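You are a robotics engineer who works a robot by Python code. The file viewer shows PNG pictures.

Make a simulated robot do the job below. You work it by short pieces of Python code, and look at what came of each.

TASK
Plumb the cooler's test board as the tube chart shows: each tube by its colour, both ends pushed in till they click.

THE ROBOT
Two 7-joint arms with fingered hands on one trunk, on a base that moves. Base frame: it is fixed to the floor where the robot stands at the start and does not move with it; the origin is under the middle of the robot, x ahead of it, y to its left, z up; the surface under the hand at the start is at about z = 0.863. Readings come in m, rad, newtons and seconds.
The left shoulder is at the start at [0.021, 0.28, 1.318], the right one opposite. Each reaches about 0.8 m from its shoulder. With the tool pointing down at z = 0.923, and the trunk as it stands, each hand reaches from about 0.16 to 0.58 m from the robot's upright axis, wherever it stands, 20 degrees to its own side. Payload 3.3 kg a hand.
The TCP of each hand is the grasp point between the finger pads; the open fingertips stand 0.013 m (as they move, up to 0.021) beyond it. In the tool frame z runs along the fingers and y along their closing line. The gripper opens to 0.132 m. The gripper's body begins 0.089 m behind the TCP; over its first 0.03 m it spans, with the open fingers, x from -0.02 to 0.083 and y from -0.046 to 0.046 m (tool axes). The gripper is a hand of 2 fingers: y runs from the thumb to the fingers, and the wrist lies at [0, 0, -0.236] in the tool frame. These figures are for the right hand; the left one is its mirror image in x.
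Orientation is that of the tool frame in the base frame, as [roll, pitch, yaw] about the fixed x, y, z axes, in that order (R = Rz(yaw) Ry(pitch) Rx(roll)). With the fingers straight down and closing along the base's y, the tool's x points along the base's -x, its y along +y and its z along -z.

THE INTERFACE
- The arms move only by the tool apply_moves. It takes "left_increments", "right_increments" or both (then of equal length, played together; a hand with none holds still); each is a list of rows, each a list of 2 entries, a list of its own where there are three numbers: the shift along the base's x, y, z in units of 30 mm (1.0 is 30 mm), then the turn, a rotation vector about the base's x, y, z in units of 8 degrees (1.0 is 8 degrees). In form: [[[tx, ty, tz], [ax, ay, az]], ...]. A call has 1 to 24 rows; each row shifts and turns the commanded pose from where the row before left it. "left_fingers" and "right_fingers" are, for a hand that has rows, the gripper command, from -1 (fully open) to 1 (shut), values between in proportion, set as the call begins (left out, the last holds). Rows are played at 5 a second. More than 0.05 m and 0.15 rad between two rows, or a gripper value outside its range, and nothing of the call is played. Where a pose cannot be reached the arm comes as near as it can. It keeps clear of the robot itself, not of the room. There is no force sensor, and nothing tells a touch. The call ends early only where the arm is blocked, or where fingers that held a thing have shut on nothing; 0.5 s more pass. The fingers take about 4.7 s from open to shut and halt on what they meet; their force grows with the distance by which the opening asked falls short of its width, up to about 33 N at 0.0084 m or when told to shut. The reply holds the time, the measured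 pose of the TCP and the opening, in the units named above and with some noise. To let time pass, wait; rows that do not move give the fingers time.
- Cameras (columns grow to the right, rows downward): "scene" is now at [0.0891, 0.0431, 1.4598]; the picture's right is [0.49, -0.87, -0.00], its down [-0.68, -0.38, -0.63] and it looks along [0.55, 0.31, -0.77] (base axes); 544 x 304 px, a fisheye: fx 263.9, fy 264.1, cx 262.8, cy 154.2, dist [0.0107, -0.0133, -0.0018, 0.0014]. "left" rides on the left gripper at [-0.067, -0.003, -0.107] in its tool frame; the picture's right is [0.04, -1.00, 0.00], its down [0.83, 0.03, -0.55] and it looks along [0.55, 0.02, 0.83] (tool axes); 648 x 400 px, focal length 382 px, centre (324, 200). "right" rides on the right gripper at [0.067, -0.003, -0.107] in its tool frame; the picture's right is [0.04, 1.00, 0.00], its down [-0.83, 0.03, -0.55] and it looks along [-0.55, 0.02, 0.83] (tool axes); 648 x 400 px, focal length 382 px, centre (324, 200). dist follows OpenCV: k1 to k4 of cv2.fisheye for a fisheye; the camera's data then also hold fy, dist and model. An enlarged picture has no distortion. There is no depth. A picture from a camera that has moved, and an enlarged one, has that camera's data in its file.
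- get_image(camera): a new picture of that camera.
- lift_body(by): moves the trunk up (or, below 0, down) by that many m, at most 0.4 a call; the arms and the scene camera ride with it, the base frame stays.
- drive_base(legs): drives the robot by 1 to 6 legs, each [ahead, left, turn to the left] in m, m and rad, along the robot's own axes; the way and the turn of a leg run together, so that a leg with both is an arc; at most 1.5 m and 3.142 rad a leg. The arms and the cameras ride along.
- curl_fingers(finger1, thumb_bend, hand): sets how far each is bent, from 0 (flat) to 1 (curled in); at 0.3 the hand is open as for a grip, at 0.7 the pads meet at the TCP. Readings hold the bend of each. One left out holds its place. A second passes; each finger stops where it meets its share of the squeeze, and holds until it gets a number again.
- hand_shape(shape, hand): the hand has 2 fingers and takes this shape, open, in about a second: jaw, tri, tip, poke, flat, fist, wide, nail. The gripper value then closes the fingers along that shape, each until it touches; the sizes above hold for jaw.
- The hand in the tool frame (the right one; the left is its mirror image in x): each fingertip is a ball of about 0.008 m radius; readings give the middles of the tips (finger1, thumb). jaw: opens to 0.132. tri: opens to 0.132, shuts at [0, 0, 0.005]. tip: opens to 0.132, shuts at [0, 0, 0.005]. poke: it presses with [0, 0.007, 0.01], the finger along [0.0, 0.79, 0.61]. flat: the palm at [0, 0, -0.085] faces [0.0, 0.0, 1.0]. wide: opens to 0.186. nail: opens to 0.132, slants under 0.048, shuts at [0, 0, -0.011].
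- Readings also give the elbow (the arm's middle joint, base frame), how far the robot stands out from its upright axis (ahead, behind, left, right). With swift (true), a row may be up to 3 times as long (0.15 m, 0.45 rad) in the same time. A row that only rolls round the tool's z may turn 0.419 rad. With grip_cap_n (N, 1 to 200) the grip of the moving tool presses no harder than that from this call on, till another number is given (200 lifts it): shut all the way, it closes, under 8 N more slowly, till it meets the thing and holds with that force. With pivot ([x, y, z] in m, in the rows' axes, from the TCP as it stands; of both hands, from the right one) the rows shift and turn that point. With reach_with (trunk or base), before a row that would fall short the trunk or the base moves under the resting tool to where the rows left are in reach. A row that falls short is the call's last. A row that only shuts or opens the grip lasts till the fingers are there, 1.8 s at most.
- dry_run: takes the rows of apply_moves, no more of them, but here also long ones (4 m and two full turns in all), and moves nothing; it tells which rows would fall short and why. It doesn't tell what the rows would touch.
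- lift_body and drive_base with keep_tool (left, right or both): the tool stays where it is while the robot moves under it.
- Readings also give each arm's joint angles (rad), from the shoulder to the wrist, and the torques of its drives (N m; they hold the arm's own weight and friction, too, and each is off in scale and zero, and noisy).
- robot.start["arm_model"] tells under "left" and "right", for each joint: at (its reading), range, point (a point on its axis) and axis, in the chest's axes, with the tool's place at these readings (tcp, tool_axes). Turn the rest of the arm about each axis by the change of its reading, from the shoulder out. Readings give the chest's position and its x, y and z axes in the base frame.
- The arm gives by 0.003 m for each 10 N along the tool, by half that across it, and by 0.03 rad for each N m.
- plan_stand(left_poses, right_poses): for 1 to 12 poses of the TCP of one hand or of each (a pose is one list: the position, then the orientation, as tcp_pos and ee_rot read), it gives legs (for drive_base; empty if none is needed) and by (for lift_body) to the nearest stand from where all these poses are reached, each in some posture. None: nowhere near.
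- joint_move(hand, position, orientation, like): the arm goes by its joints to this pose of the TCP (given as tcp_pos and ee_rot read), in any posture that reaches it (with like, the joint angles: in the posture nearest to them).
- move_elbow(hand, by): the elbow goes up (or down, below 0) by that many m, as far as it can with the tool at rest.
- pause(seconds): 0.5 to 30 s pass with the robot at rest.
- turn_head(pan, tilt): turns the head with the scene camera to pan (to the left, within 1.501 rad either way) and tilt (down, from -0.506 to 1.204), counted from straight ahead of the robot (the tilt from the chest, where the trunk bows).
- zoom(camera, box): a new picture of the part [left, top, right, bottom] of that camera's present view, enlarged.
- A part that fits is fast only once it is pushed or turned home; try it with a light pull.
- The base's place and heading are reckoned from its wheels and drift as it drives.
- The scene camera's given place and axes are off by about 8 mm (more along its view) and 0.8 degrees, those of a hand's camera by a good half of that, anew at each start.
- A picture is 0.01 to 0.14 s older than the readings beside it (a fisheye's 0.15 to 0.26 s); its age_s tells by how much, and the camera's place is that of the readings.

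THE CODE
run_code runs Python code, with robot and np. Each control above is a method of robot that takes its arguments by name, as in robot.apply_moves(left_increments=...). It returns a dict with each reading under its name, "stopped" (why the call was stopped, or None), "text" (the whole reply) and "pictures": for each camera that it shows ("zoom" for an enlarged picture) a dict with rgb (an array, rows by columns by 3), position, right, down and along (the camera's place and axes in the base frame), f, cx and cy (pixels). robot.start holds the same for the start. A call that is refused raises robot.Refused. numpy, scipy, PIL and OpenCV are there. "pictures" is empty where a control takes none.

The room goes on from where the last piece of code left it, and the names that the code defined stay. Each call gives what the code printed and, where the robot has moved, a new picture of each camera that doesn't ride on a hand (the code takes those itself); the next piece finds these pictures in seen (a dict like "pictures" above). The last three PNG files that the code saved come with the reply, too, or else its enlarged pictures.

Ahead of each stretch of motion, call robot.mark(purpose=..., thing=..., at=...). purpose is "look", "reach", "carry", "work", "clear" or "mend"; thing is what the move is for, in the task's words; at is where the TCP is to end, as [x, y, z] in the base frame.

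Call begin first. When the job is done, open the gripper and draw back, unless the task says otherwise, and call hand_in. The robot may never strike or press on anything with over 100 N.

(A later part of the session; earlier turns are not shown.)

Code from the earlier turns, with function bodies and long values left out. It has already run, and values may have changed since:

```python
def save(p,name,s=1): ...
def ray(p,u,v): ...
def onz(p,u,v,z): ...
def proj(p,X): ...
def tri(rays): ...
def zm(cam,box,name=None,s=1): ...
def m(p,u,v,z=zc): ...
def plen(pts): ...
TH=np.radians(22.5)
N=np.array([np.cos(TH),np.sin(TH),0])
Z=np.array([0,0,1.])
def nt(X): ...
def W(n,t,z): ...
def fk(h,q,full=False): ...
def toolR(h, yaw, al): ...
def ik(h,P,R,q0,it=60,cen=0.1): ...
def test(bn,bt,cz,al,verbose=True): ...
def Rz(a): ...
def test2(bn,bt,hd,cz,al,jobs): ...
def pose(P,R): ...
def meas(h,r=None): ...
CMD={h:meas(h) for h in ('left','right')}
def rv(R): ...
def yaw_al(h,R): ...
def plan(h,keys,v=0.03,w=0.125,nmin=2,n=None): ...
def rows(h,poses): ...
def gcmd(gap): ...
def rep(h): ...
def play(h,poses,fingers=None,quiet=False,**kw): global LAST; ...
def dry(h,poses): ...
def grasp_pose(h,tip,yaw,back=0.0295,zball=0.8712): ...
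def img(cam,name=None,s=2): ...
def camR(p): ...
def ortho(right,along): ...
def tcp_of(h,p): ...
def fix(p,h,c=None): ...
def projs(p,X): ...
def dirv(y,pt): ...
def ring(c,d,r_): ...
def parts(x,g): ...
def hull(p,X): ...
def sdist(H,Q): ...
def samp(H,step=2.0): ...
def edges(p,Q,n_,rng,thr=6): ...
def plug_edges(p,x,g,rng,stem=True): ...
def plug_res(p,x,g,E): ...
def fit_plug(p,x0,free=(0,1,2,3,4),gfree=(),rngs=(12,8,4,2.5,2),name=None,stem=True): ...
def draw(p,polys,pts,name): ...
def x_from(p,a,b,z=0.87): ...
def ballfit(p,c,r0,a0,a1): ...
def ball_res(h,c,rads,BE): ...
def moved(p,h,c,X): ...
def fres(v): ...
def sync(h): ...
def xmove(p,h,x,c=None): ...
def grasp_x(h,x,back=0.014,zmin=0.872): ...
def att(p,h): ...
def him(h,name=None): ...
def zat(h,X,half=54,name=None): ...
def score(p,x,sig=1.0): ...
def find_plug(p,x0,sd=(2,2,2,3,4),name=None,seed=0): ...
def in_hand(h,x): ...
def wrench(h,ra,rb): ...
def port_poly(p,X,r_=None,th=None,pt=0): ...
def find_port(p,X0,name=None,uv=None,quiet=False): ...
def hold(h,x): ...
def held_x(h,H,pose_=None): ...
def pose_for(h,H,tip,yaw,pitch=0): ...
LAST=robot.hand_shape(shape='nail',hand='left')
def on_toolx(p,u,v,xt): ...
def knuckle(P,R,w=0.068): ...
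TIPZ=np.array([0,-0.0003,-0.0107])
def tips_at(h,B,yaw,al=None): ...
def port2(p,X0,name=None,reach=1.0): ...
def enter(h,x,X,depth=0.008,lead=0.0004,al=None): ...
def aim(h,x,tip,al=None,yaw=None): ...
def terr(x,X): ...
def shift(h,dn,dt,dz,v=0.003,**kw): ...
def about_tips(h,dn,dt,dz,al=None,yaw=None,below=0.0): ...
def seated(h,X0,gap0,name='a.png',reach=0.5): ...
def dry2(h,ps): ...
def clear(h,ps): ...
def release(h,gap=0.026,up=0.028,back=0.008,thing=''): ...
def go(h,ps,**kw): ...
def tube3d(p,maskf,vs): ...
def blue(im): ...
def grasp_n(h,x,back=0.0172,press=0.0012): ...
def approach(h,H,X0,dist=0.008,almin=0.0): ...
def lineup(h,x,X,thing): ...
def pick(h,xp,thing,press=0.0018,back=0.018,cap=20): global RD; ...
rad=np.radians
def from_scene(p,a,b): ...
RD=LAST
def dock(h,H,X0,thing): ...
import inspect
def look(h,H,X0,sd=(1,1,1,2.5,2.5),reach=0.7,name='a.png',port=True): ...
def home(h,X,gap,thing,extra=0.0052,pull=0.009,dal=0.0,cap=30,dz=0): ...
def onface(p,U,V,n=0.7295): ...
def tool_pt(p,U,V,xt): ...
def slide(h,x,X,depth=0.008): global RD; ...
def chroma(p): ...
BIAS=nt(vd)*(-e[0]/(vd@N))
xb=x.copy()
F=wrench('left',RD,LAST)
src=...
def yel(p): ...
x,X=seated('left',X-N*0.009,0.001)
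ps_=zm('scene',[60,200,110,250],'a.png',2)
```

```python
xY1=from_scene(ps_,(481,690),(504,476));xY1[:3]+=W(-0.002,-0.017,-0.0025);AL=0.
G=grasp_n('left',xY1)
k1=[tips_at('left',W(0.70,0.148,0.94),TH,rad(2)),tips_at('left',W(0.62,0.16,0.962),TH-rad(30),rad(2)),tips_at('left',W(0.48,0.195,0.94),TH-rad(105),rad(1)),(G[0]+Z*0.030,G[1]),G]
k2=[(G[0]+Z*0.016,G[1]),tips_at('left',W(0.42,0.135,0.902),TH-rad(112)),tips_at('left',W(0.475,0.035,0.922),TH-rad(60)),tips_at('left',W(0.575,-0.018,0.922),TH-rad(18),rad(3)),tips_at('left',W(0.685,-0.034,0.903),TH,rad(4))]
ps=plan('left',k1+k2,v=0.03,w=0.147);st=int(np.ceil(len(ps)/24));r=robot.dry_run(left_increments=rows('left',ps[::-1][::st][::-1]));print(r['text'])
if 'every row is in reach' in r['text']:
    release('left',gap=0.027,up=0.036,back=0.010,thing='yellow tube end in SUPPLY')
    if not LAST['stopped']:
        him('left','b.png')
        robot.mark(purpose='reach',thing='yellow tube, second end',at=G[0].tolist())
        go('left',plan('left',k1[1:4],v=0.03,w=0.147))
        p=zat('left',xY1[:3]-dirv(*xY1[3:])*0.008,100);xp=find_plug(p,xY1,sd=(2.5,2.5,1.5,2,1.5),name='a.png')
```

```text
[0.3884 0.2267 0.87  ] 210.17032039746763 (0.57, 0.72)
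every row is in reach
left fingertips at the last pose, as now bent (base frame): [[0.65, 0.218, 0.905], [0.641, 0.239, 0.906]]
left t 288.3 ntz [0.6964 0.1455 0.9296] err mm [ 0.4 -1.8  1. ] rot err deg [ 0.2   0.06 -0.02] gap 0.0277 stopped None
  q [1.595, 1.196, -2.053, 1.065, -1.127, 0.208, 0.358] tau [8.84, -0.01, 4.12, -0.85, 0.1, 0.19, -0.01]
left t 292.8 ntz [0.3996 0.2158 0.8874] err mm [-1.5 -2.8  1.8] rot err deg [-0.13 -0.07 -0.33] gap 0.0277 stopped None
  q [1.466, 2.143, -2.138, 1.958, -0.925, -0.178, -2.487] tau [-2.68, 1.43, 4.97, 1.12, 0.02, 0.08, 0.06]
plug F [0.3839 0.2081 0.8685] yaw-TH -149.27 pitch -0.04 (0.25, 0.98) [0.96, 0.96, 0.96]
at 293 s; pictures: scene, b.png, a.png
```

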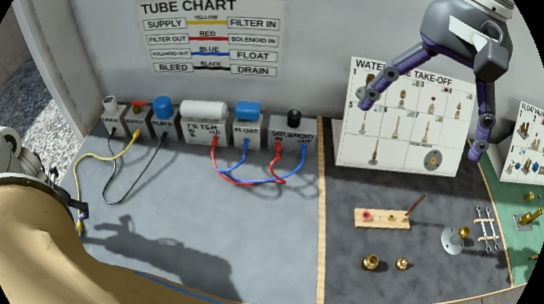

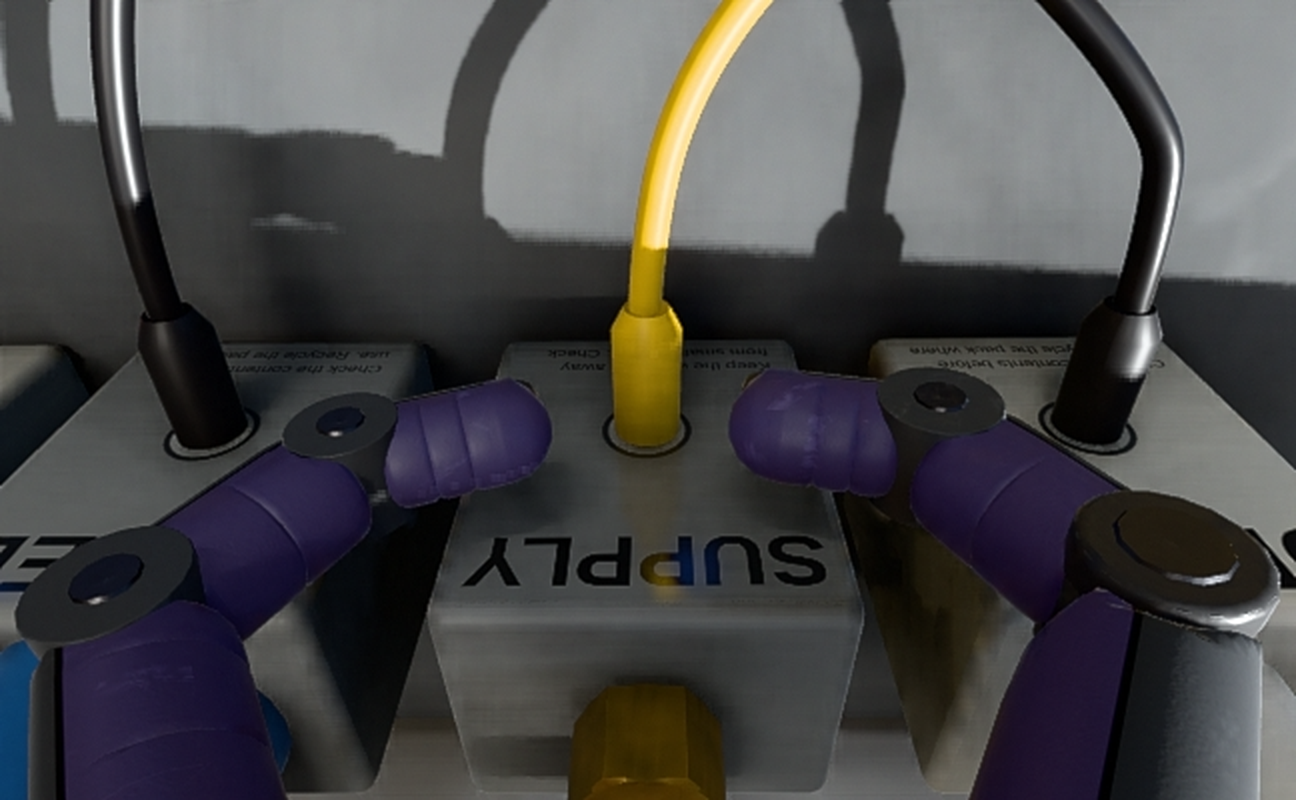

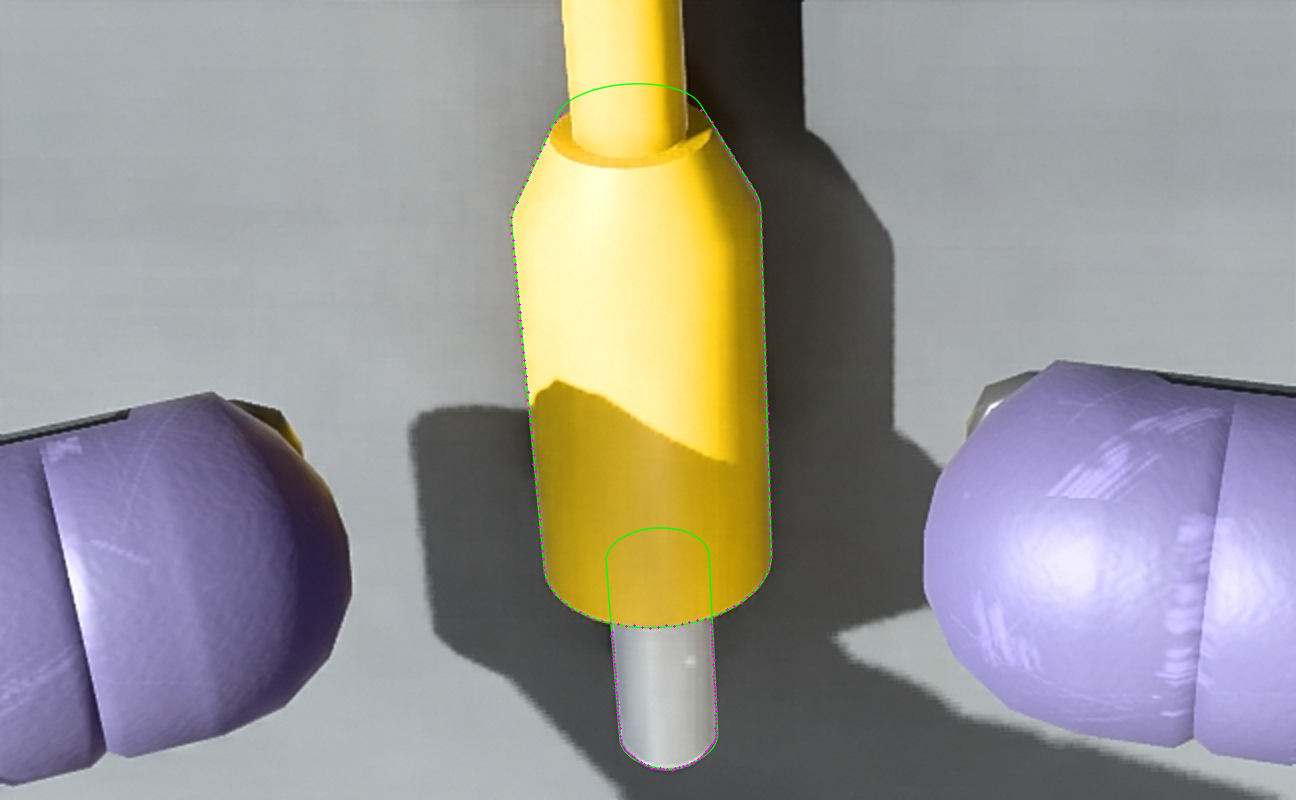

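```python
x,H=pick('left',xp,'yellow tube, second end',press=0.0022,back=0.018);draw(*DRW)
```

```text
left t 294.2 ntz [0.3993 0.215  0.8595] err mm [ 0.  -2.6  3.9] rot err deg [-0.18 -0.11 -0.08] gap 0.0289 stopped None
  q [1.517, 2.087, -2.293, 1.892, -0.813, -0.195, -2.498] tau [-1.79, -0.3, 3.37, 0.62, 0.33, 0.37, -0.01]
force [-1.2  1.1 14. ] [[-0.0008, 0.0216, -0.011], [-0.0003, -0.0218, -0.012]]
plug F [0.3843 0.2083 0.866 ] yaw-TH -149.31 pitch -0.47 (0.25, 0.99) [0.97, 0.97, 0.97]
tips: behind face 18.1, left -0.2, above axis 1.0 mm; yaw diff -0.0
left t 296.1 ntz [0.3996 0.2143 0.8585] err mm [ 0.4 -3.3  2.9] rot err deg [-0.22 -0.26 -0.2 ] gap 0.0099 stopped None
  q [1.52, 2.084, -2.299, 1.888, -0.808, -0.192, -2.499] tau [-2.95, 0.89, 3.27, 0.26, -0.34, -0.26, 0.04]
plug F [0.3851 0.2055 0.8672] yaw-TH -147.75 pitch -0.41 (0.25, 0.9) [0.76, 0.76, 0.76]
tips: behind face 18.2, left -0.5, above axis 1.3 mm; yaw diff 1.5
tip - port mm [-11.89 -10.87   1.08] cpu 3.48
at 296 s; pictures: scene, a.png, b.png
```

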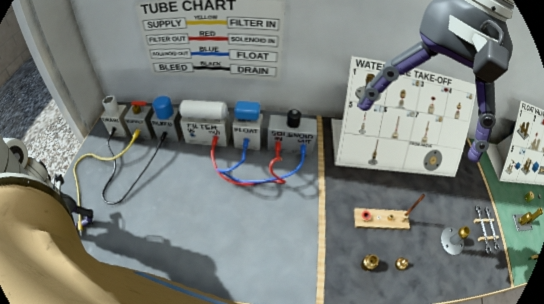

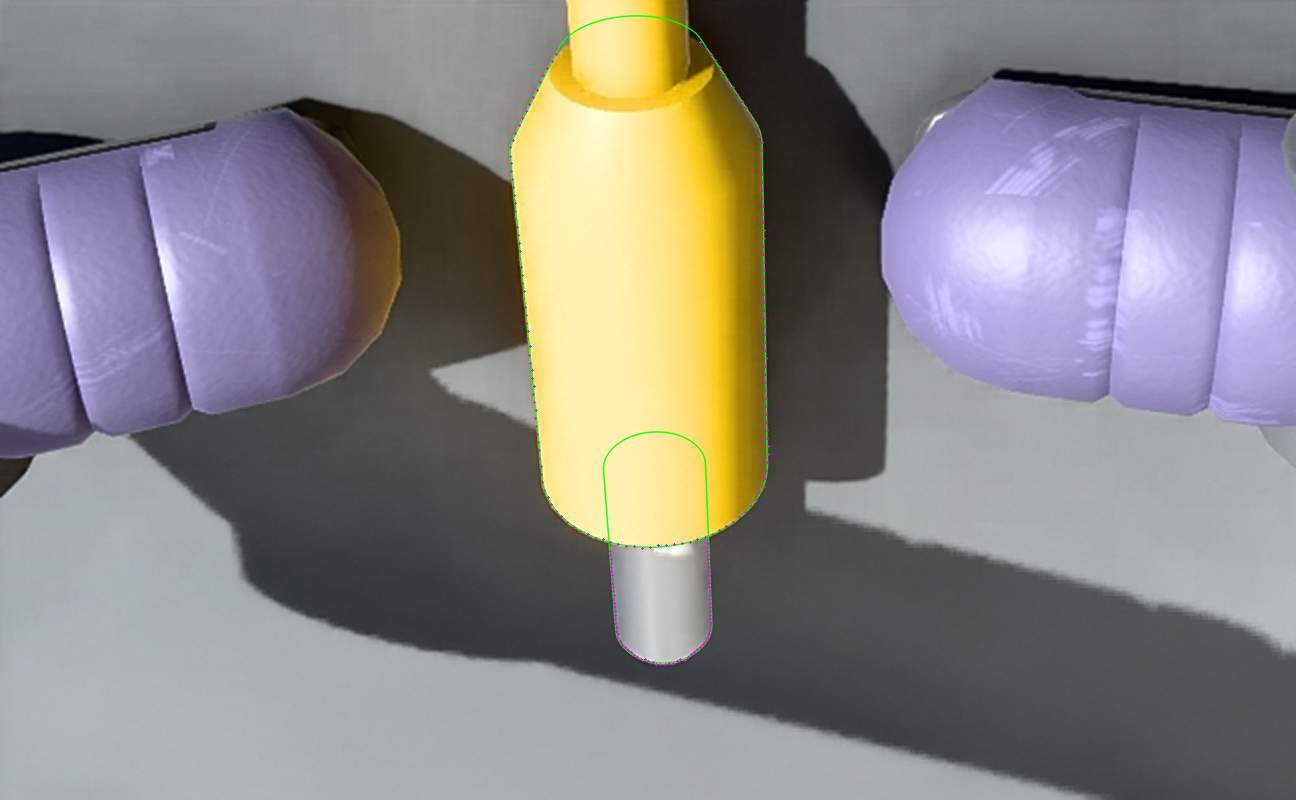

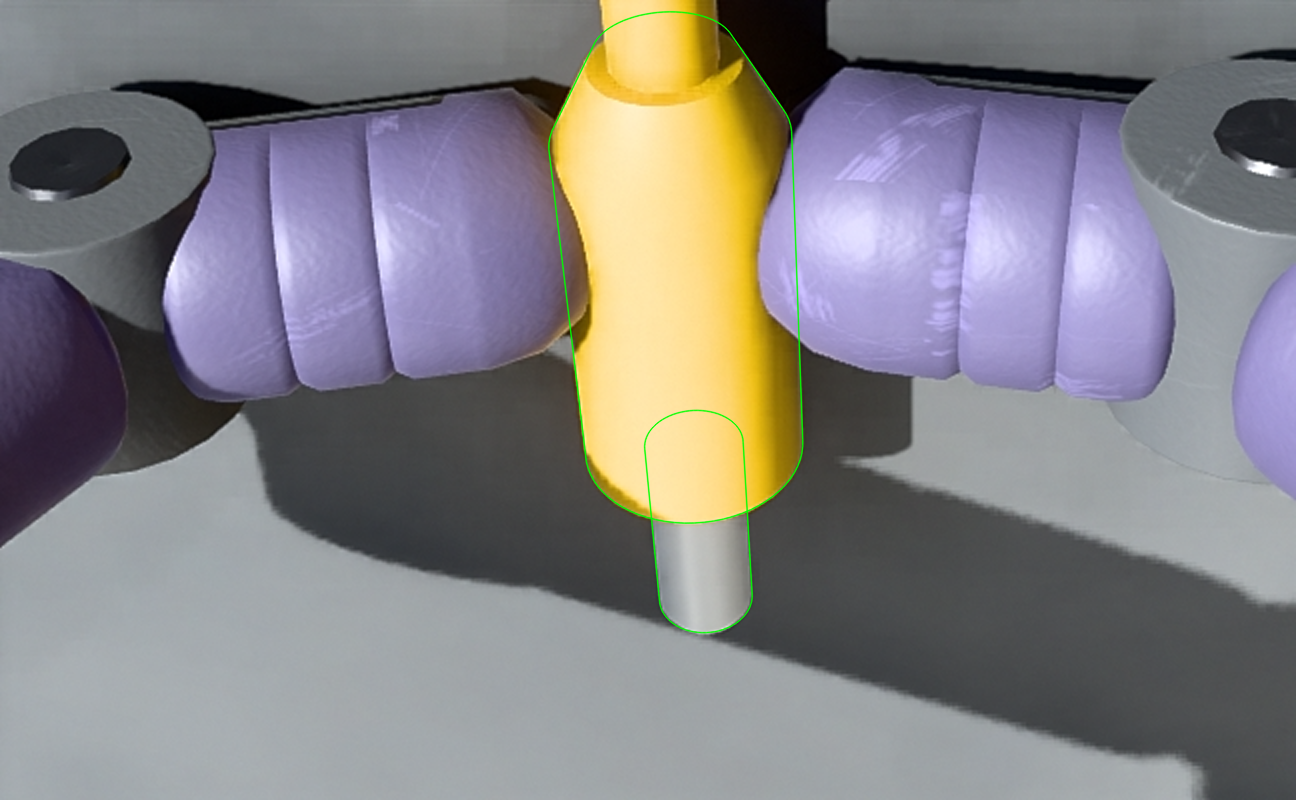

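```python
RP=0.00891;PFI=W(0.728,-0.0332,0.9025)
P,R=CMD['left'];A=approach('left',H,PFI,dist=0.009,almin=rad(2))
ks=[(P+W(0.001,-0.002,0.018),R),k2[1],k2[2],tips_at('left',W(0.575,-0.016,0.920),TH-rad(18),rad(2)),tips_at('left',W(0.65,-0.032,0.908),TH-rad(3),rad(2)),A]
ps=plan('left',ks,v=0.028,w=0.135);print(len(ps),clear('left',ps))
robot.mark(purpose='carry',thing='yellow tube, second end to FILTER IN',at=A[0].tolist())
go('left',ps)
slide.__defaults__=(0.0055,)
x,X=dock('left',H,PFI,'yellow tube end into FILTER IN');draw(*DRW)
```

```text
24 [252 254 256 259 257 250 243 237 231 225 216 208 198 188 177 166 155 142 126 105  83  59  39  28]
left t 301.4 ntz [ 0.6851 -0.0399  0.8898] err mm [-0.9 -3.8 -0.1] rot err deg [-0.21 -0.23 -0.32] gap 0.0084 stopped None
  q [1.513, 0.916, -2.026, 1.384, -1.038, 0.023, 0.859] tau [11.79, 0.84, 5.03, 0.0, 0.14, 0.09, 0.07]
plug F [ 0.7041 -0.0343  0.901 ] yaw -0.91 pitch 2.93 (0.25, 0.92) 0.66
tips: behind face 18.5, left -0.3, above axis 1.7 mm; yaw diff 0.3
port [ 0.727  -0.0321  0.903 ] n 64 res 0.38 dist 0.1457
tip - port mm [-7.87 -2.43 -1.25] cpu 0.27
left t 302.6 ntz [ 0.6916 -0.0372  0.8929] err mm [ 0.6 -2.9  0.6] rot err deg [-0.03 -0.17 -0.14] gap 0.0084 stopped None
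  q [1.517, 0.88, -2.028, 1.293, -1.072, 0.091, 0.84] tau [11.77, -0.2, 4.65, -0.17, -0.03, 0.13, 0.1]
plug F [ 0.7095 -0.0322  0.9028] yaw 0.28 pitch 1.08 (0.26, 0.91) 0.68
tips: behind face 18.5, left -0.2, above axis 1.6 mm; yaw diff 0.3
port [ 0.7271 -0.0326  0.9023] n 63 res 0.29 dist 0.143
tip - port mm [-2.66  0.54  0.82] cpu 0.22
left t 304.2 ntz [ 0.6973 -0.0372  0.8923] err mm [-1.8 -2.3  0.4] rot err deg [-0.03 -0.17 -0.08] gap 0.0084 stopped None
  q [1.511, 0.852, -2.032, 1.236, -1.072, 0.117, 0.817] tau [13.29, -0.42, 5.31, -1.26, 0.7, -0.17, -0.01]
force [-2.8  0.6 -0.7]
port [ 0.7277 -0.0324  0.902 ] n 54 res 0.3 dist 0.1373
GAP mm 10.3
tips: behind face 18.2, left -0.5, above axis 1.9 mm; yaw diff 0.3
at 304 s; pictures: scene, b.png, c.png, a.png
```

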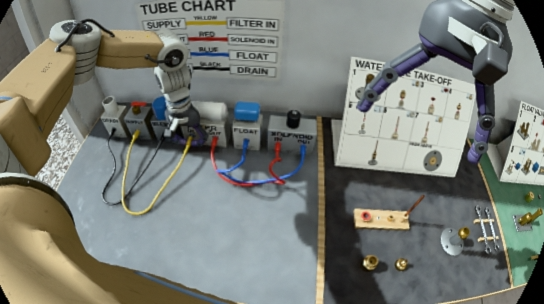

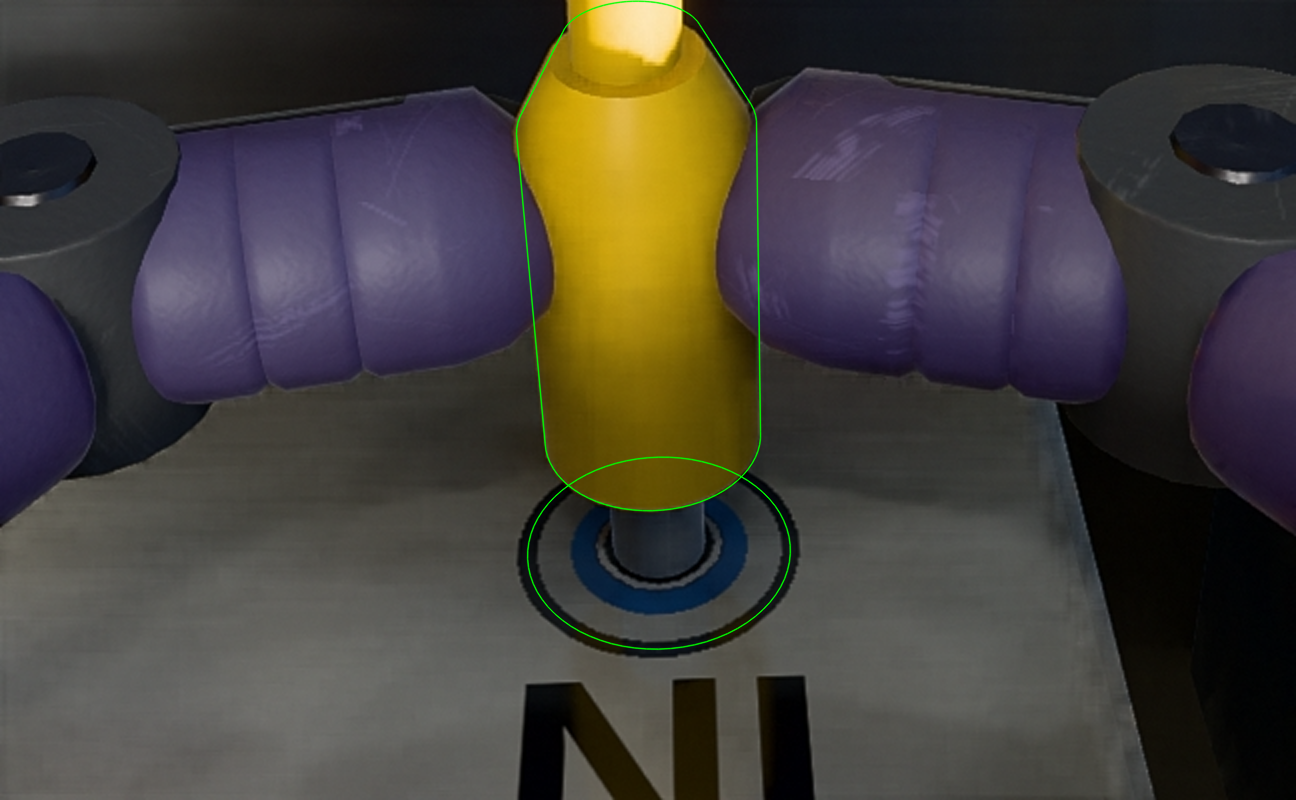

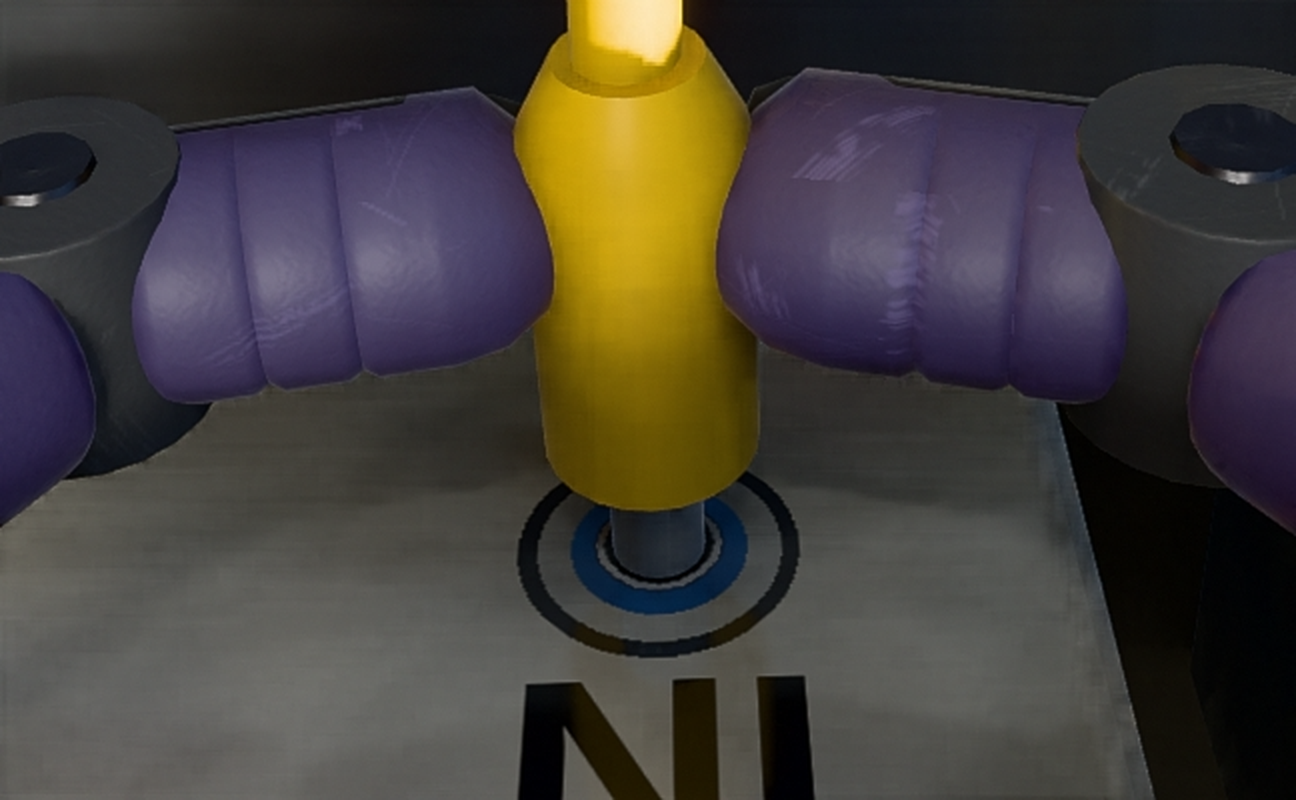

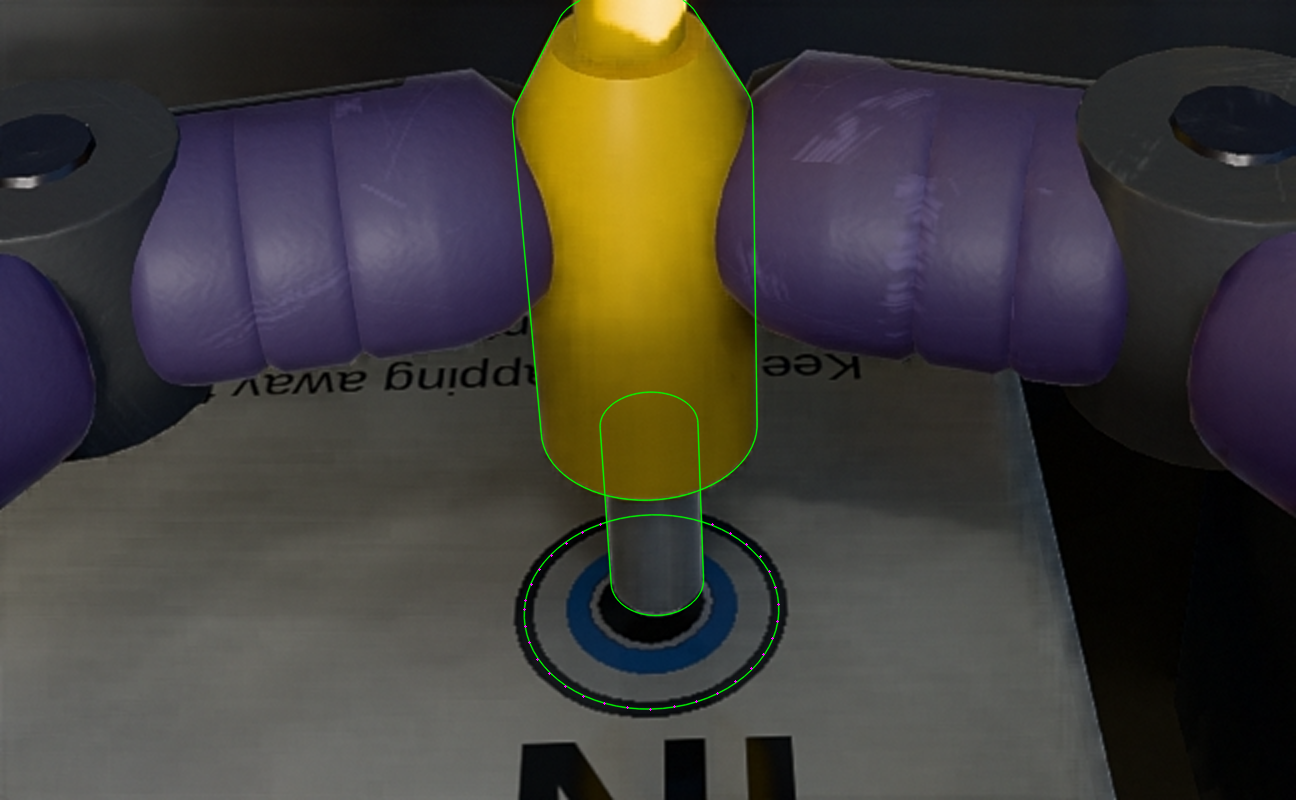

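```python
P,R=CMD['left'];y,a=yaw_al('left',R)
robot.mark(purpose='work',thing='push yellow tube end in FILTER IN home',at=(P+N*GAP).tolist())
ks=[about_tips('left',0.005,0,0,al=a+rad(0.8)),about_tips('left',GAP+0.0047,0,0,al=a+rad(4))]
ps=plan('left',ks,v=0.003);print(np.degrees(a),clear('left',ps))
play('left',ps,fingers=1,grip_cap_n=28);F=wrench('left',RD,LAST);print('PUSH',F)
x,X=seated('left',X+N*0.004,0.001,name='b.png')
if GAP<0.0007 and not LAST['stopped']:
    pull=float(np.clip((-F[0]+7)/2100,0.007,0.0115))
    robot.mark(purpose='work',thing='light pull on yellow tube end in FILTER IN',at=(CMD['left'][0]-N*pull).tolist())
    shift('left',-pull,0,0,v=0.004);print('PULL',pull,wrench('left',RD,LAST))
    x,X=seated('left',X-N*(pull-0.002),0.001)
```

```text
1.4067623719675967e-05 [12 10  8  6  5  4  3]
left t 306.1 ntz [ 0.7106 -0.0384  0.8922] err mm [-4.4 -3.5  0.3] rot err deg [ 0.21  0.56 -0.01] gap 0.0075 stopped None
  q [1.504, 0.864, -2.023, 1.251, -1.033, 0.058, 0.824] tau [16.59, -0.11, 7.05, -2.36, 2.46, -1.36, 0.03]
PUSH [-10.2   1.4  -0.9]
port [ 0.7317 -0.0328  0.9027] n 50 res 0.2 dist 0.1301
GAP mm 0.2
tips: behind face 17.5, left -0.7, above axis 1.6 mm; yaw diff 0.3
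left t 307.0 ntz [ 0.7081 -0.0369  0.8921] err mm [ 1.3 -2.   0.2] rot err deg [0.09 0.1  0.04] gap 0.0075 stopped None
  q [1.508, 0.883, -2.016, 1.29, -1.033, 0.037, 0.838] tau [11.26, 0.34, 4.94, 1.0, -0.21, 0.6, 0.06]
PULL 0.00819047619047619 [ 2.1  0.9 -0.9]
port [ 0.7243 -0.0327  0.9024] n 51 res 0.21 dist 0.1308
GAP mm 0.2
tips: behind face 18.2, left -0.8, above axis 1.9 mm; yaw diff 0.3
at 307 s; pictures: scene, b.png, a.png, c.png
```

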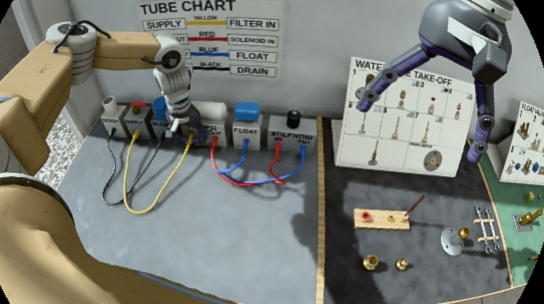

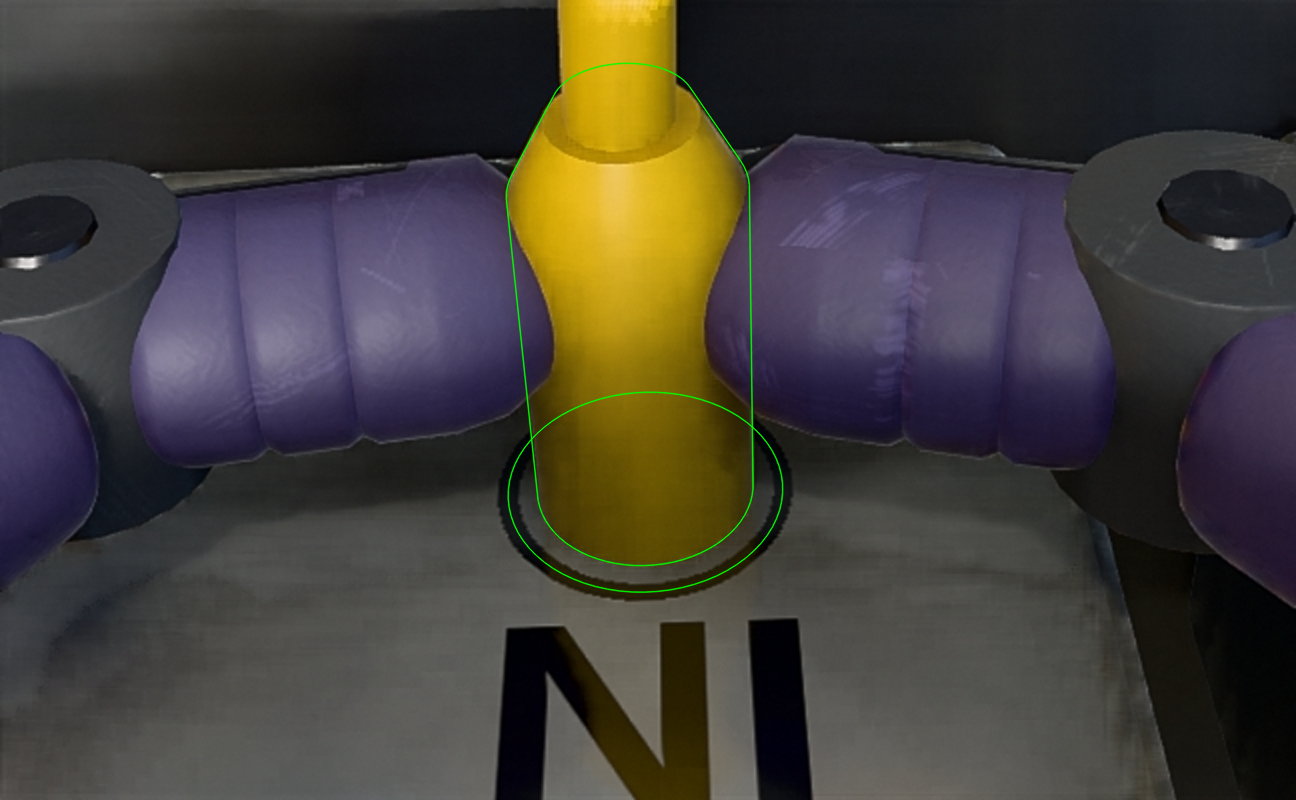

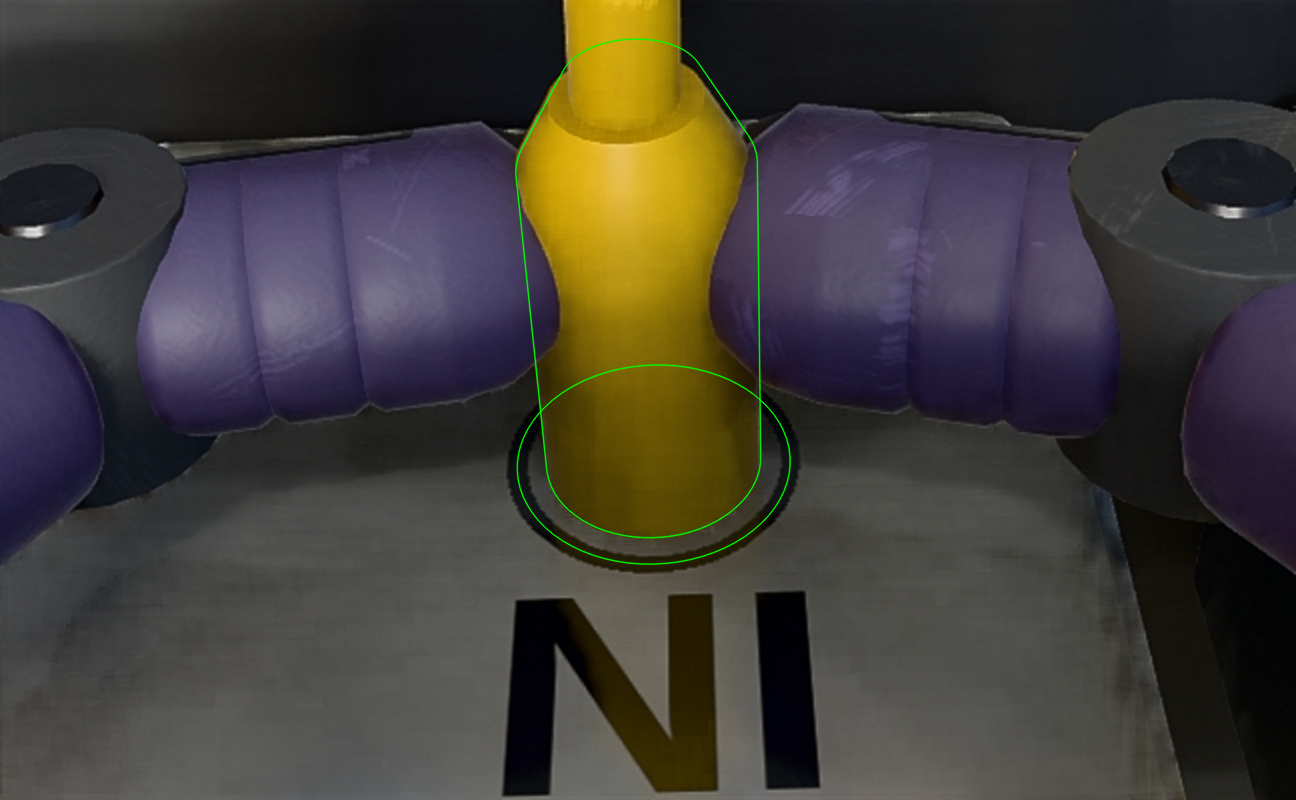

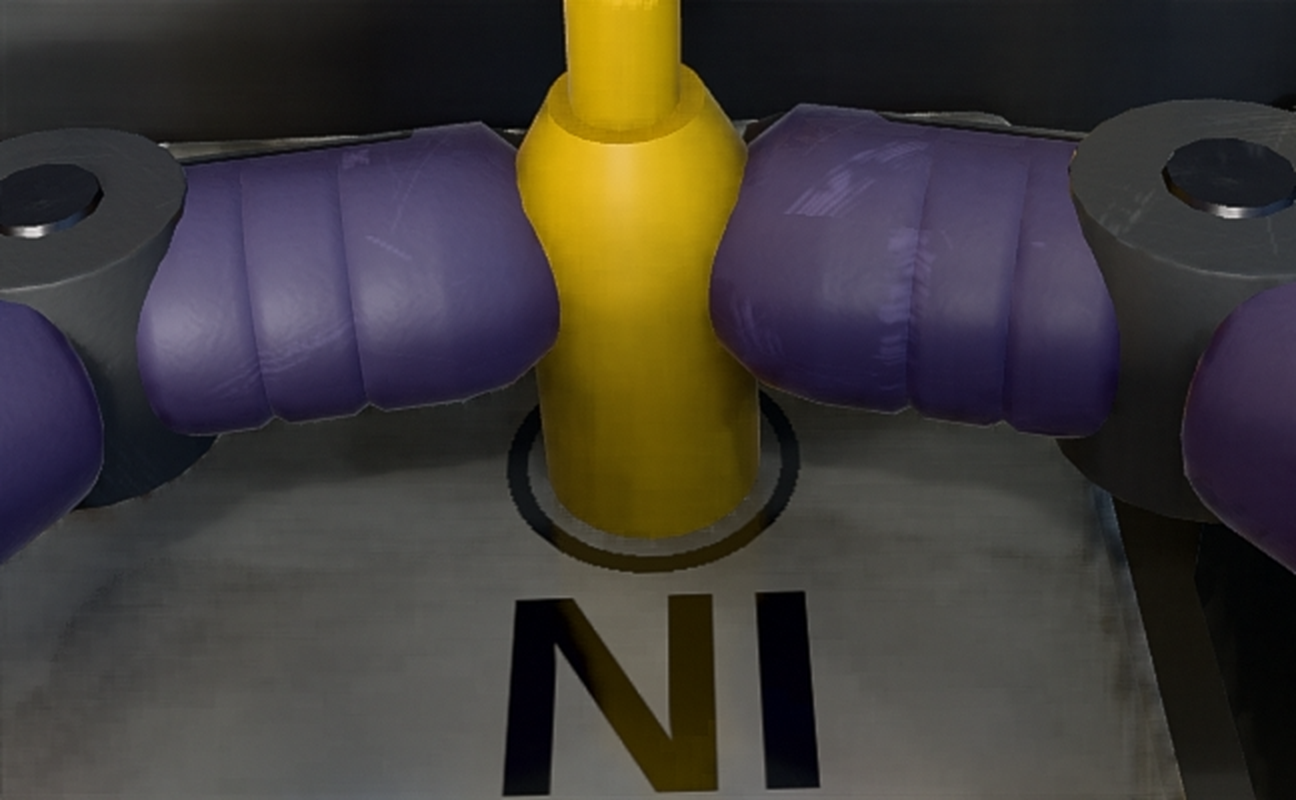

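```python
shift('left',-0.0022,0,0);print(wrench('left',RD,LAST))
x,X=seated('left',X-N*0.0018,0.001)
dry2('left',plan('left',[tips_at('left',W(0.70,-0.034,0.94),TH,rad(4)),tips_at('left',W(0.64,-0.02,1.02),TH,rad(4)),tips_at('left',W(0.55,0.05,1.12),TH,rad(4))]))
```

```text
left t 307.6 ntz [ 0.7086 -0.038   0.8932] err mm [ 4.  -3.1  1.3] rot err deg [0.02 0.1  0.03] gap 0.0074 stopped None
  q [1.51, 0.89, -2.012, 1.307, -1.035, 0.028, 0.845] tau [10.67, 0.1, 4.14, 2.1, -1.1, 1.39, 0.04]
[ 6.7  0.9 -3. ]
port [ 0.7228 -0.0326  0.9024] n 51 res 0.25 dist 0.1314
GAP mm 0.6
tips: behind face 18.6, left -0.9, above axis 1.9 mm; yaw diff 0.3
12 left hand would fall short: row 10, 11, 12 (row 10: joint 3, 5 at its end (1 is at the shoulder); short by 0.019 m and 0.0 rad; another posture of the arm reaches the last pose; with reach_with the robot looks for a place from which the rows are in reach)
left fingertips at the last pose, as now bent (base frame): [[0.493, 0.244, 1.122], [0.485, 0.266, 1.122]]
at 308 s; pictures: scene, a.png, c.png
```

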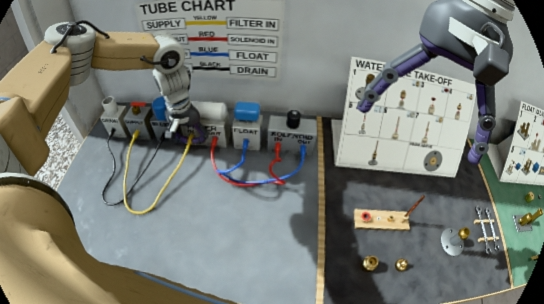

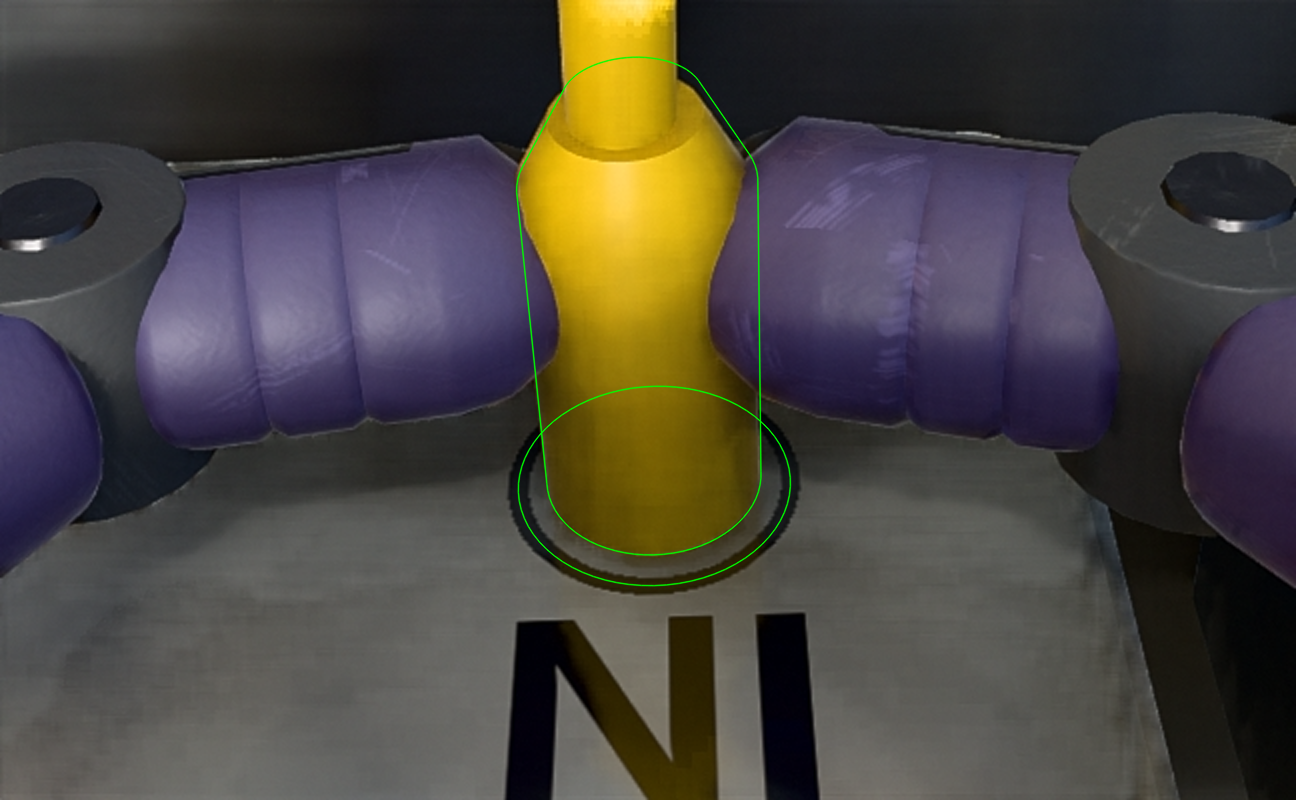

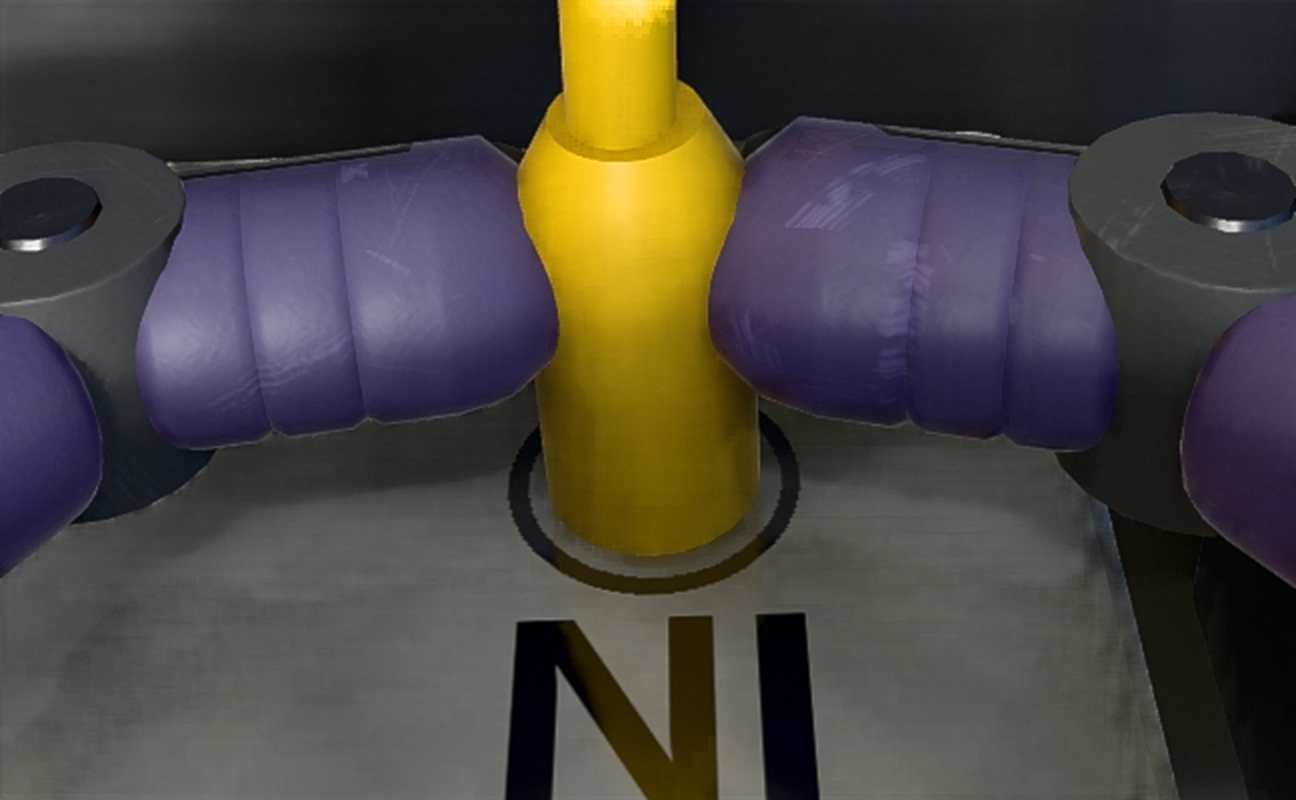

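```python
shift('left',-0.0017,0,0);print(wrench('left',RD,LAST))
for i in range(3):x,X1=seated('left',X-N*0.0014,0.001)
X=X1
```

```text
left t 308.3 ntz [ 0.7058 -0.0372  0.8912] err mm [ 2.9 -2.3 -0.7] rot err deg [0.02 0.1  0.03] gap 0.0074 stopped None
  q [1.529, 0.892, -2.053, 1.325, -1.012, 0.037, 0.864] tau [9.92, 0.34, 3.77, 2.05, -1.12, 1.26, 0.04]
[ 6.2  0.5 -1.1]
port [ 0.7237 -0.0327  0.9023] n 50 res 0.21 dist 0.1333
GAP mm 3.1
tips: behind face 18.7, left -0.8, above axis 2.0 mm; yaw diff 0.3
port [ 0.7237 -0.0327  0.9023] n 50 res 0.23 dist 0.1333
GAP mm 3.1
tips: behind face 18.7, left -0.8, above axis 2.0 mm; yaw diff 0.3
port [ 0.7237 -0.0327  0.9023] n 50 res 0.24 dist 0.1333
GAP mm 3.1
tips: behind face 18.7, left -0.8, above axis 2.0 mm; yaw diff 0.3
at 308 s; pictures: scene, a.png, c.png
```

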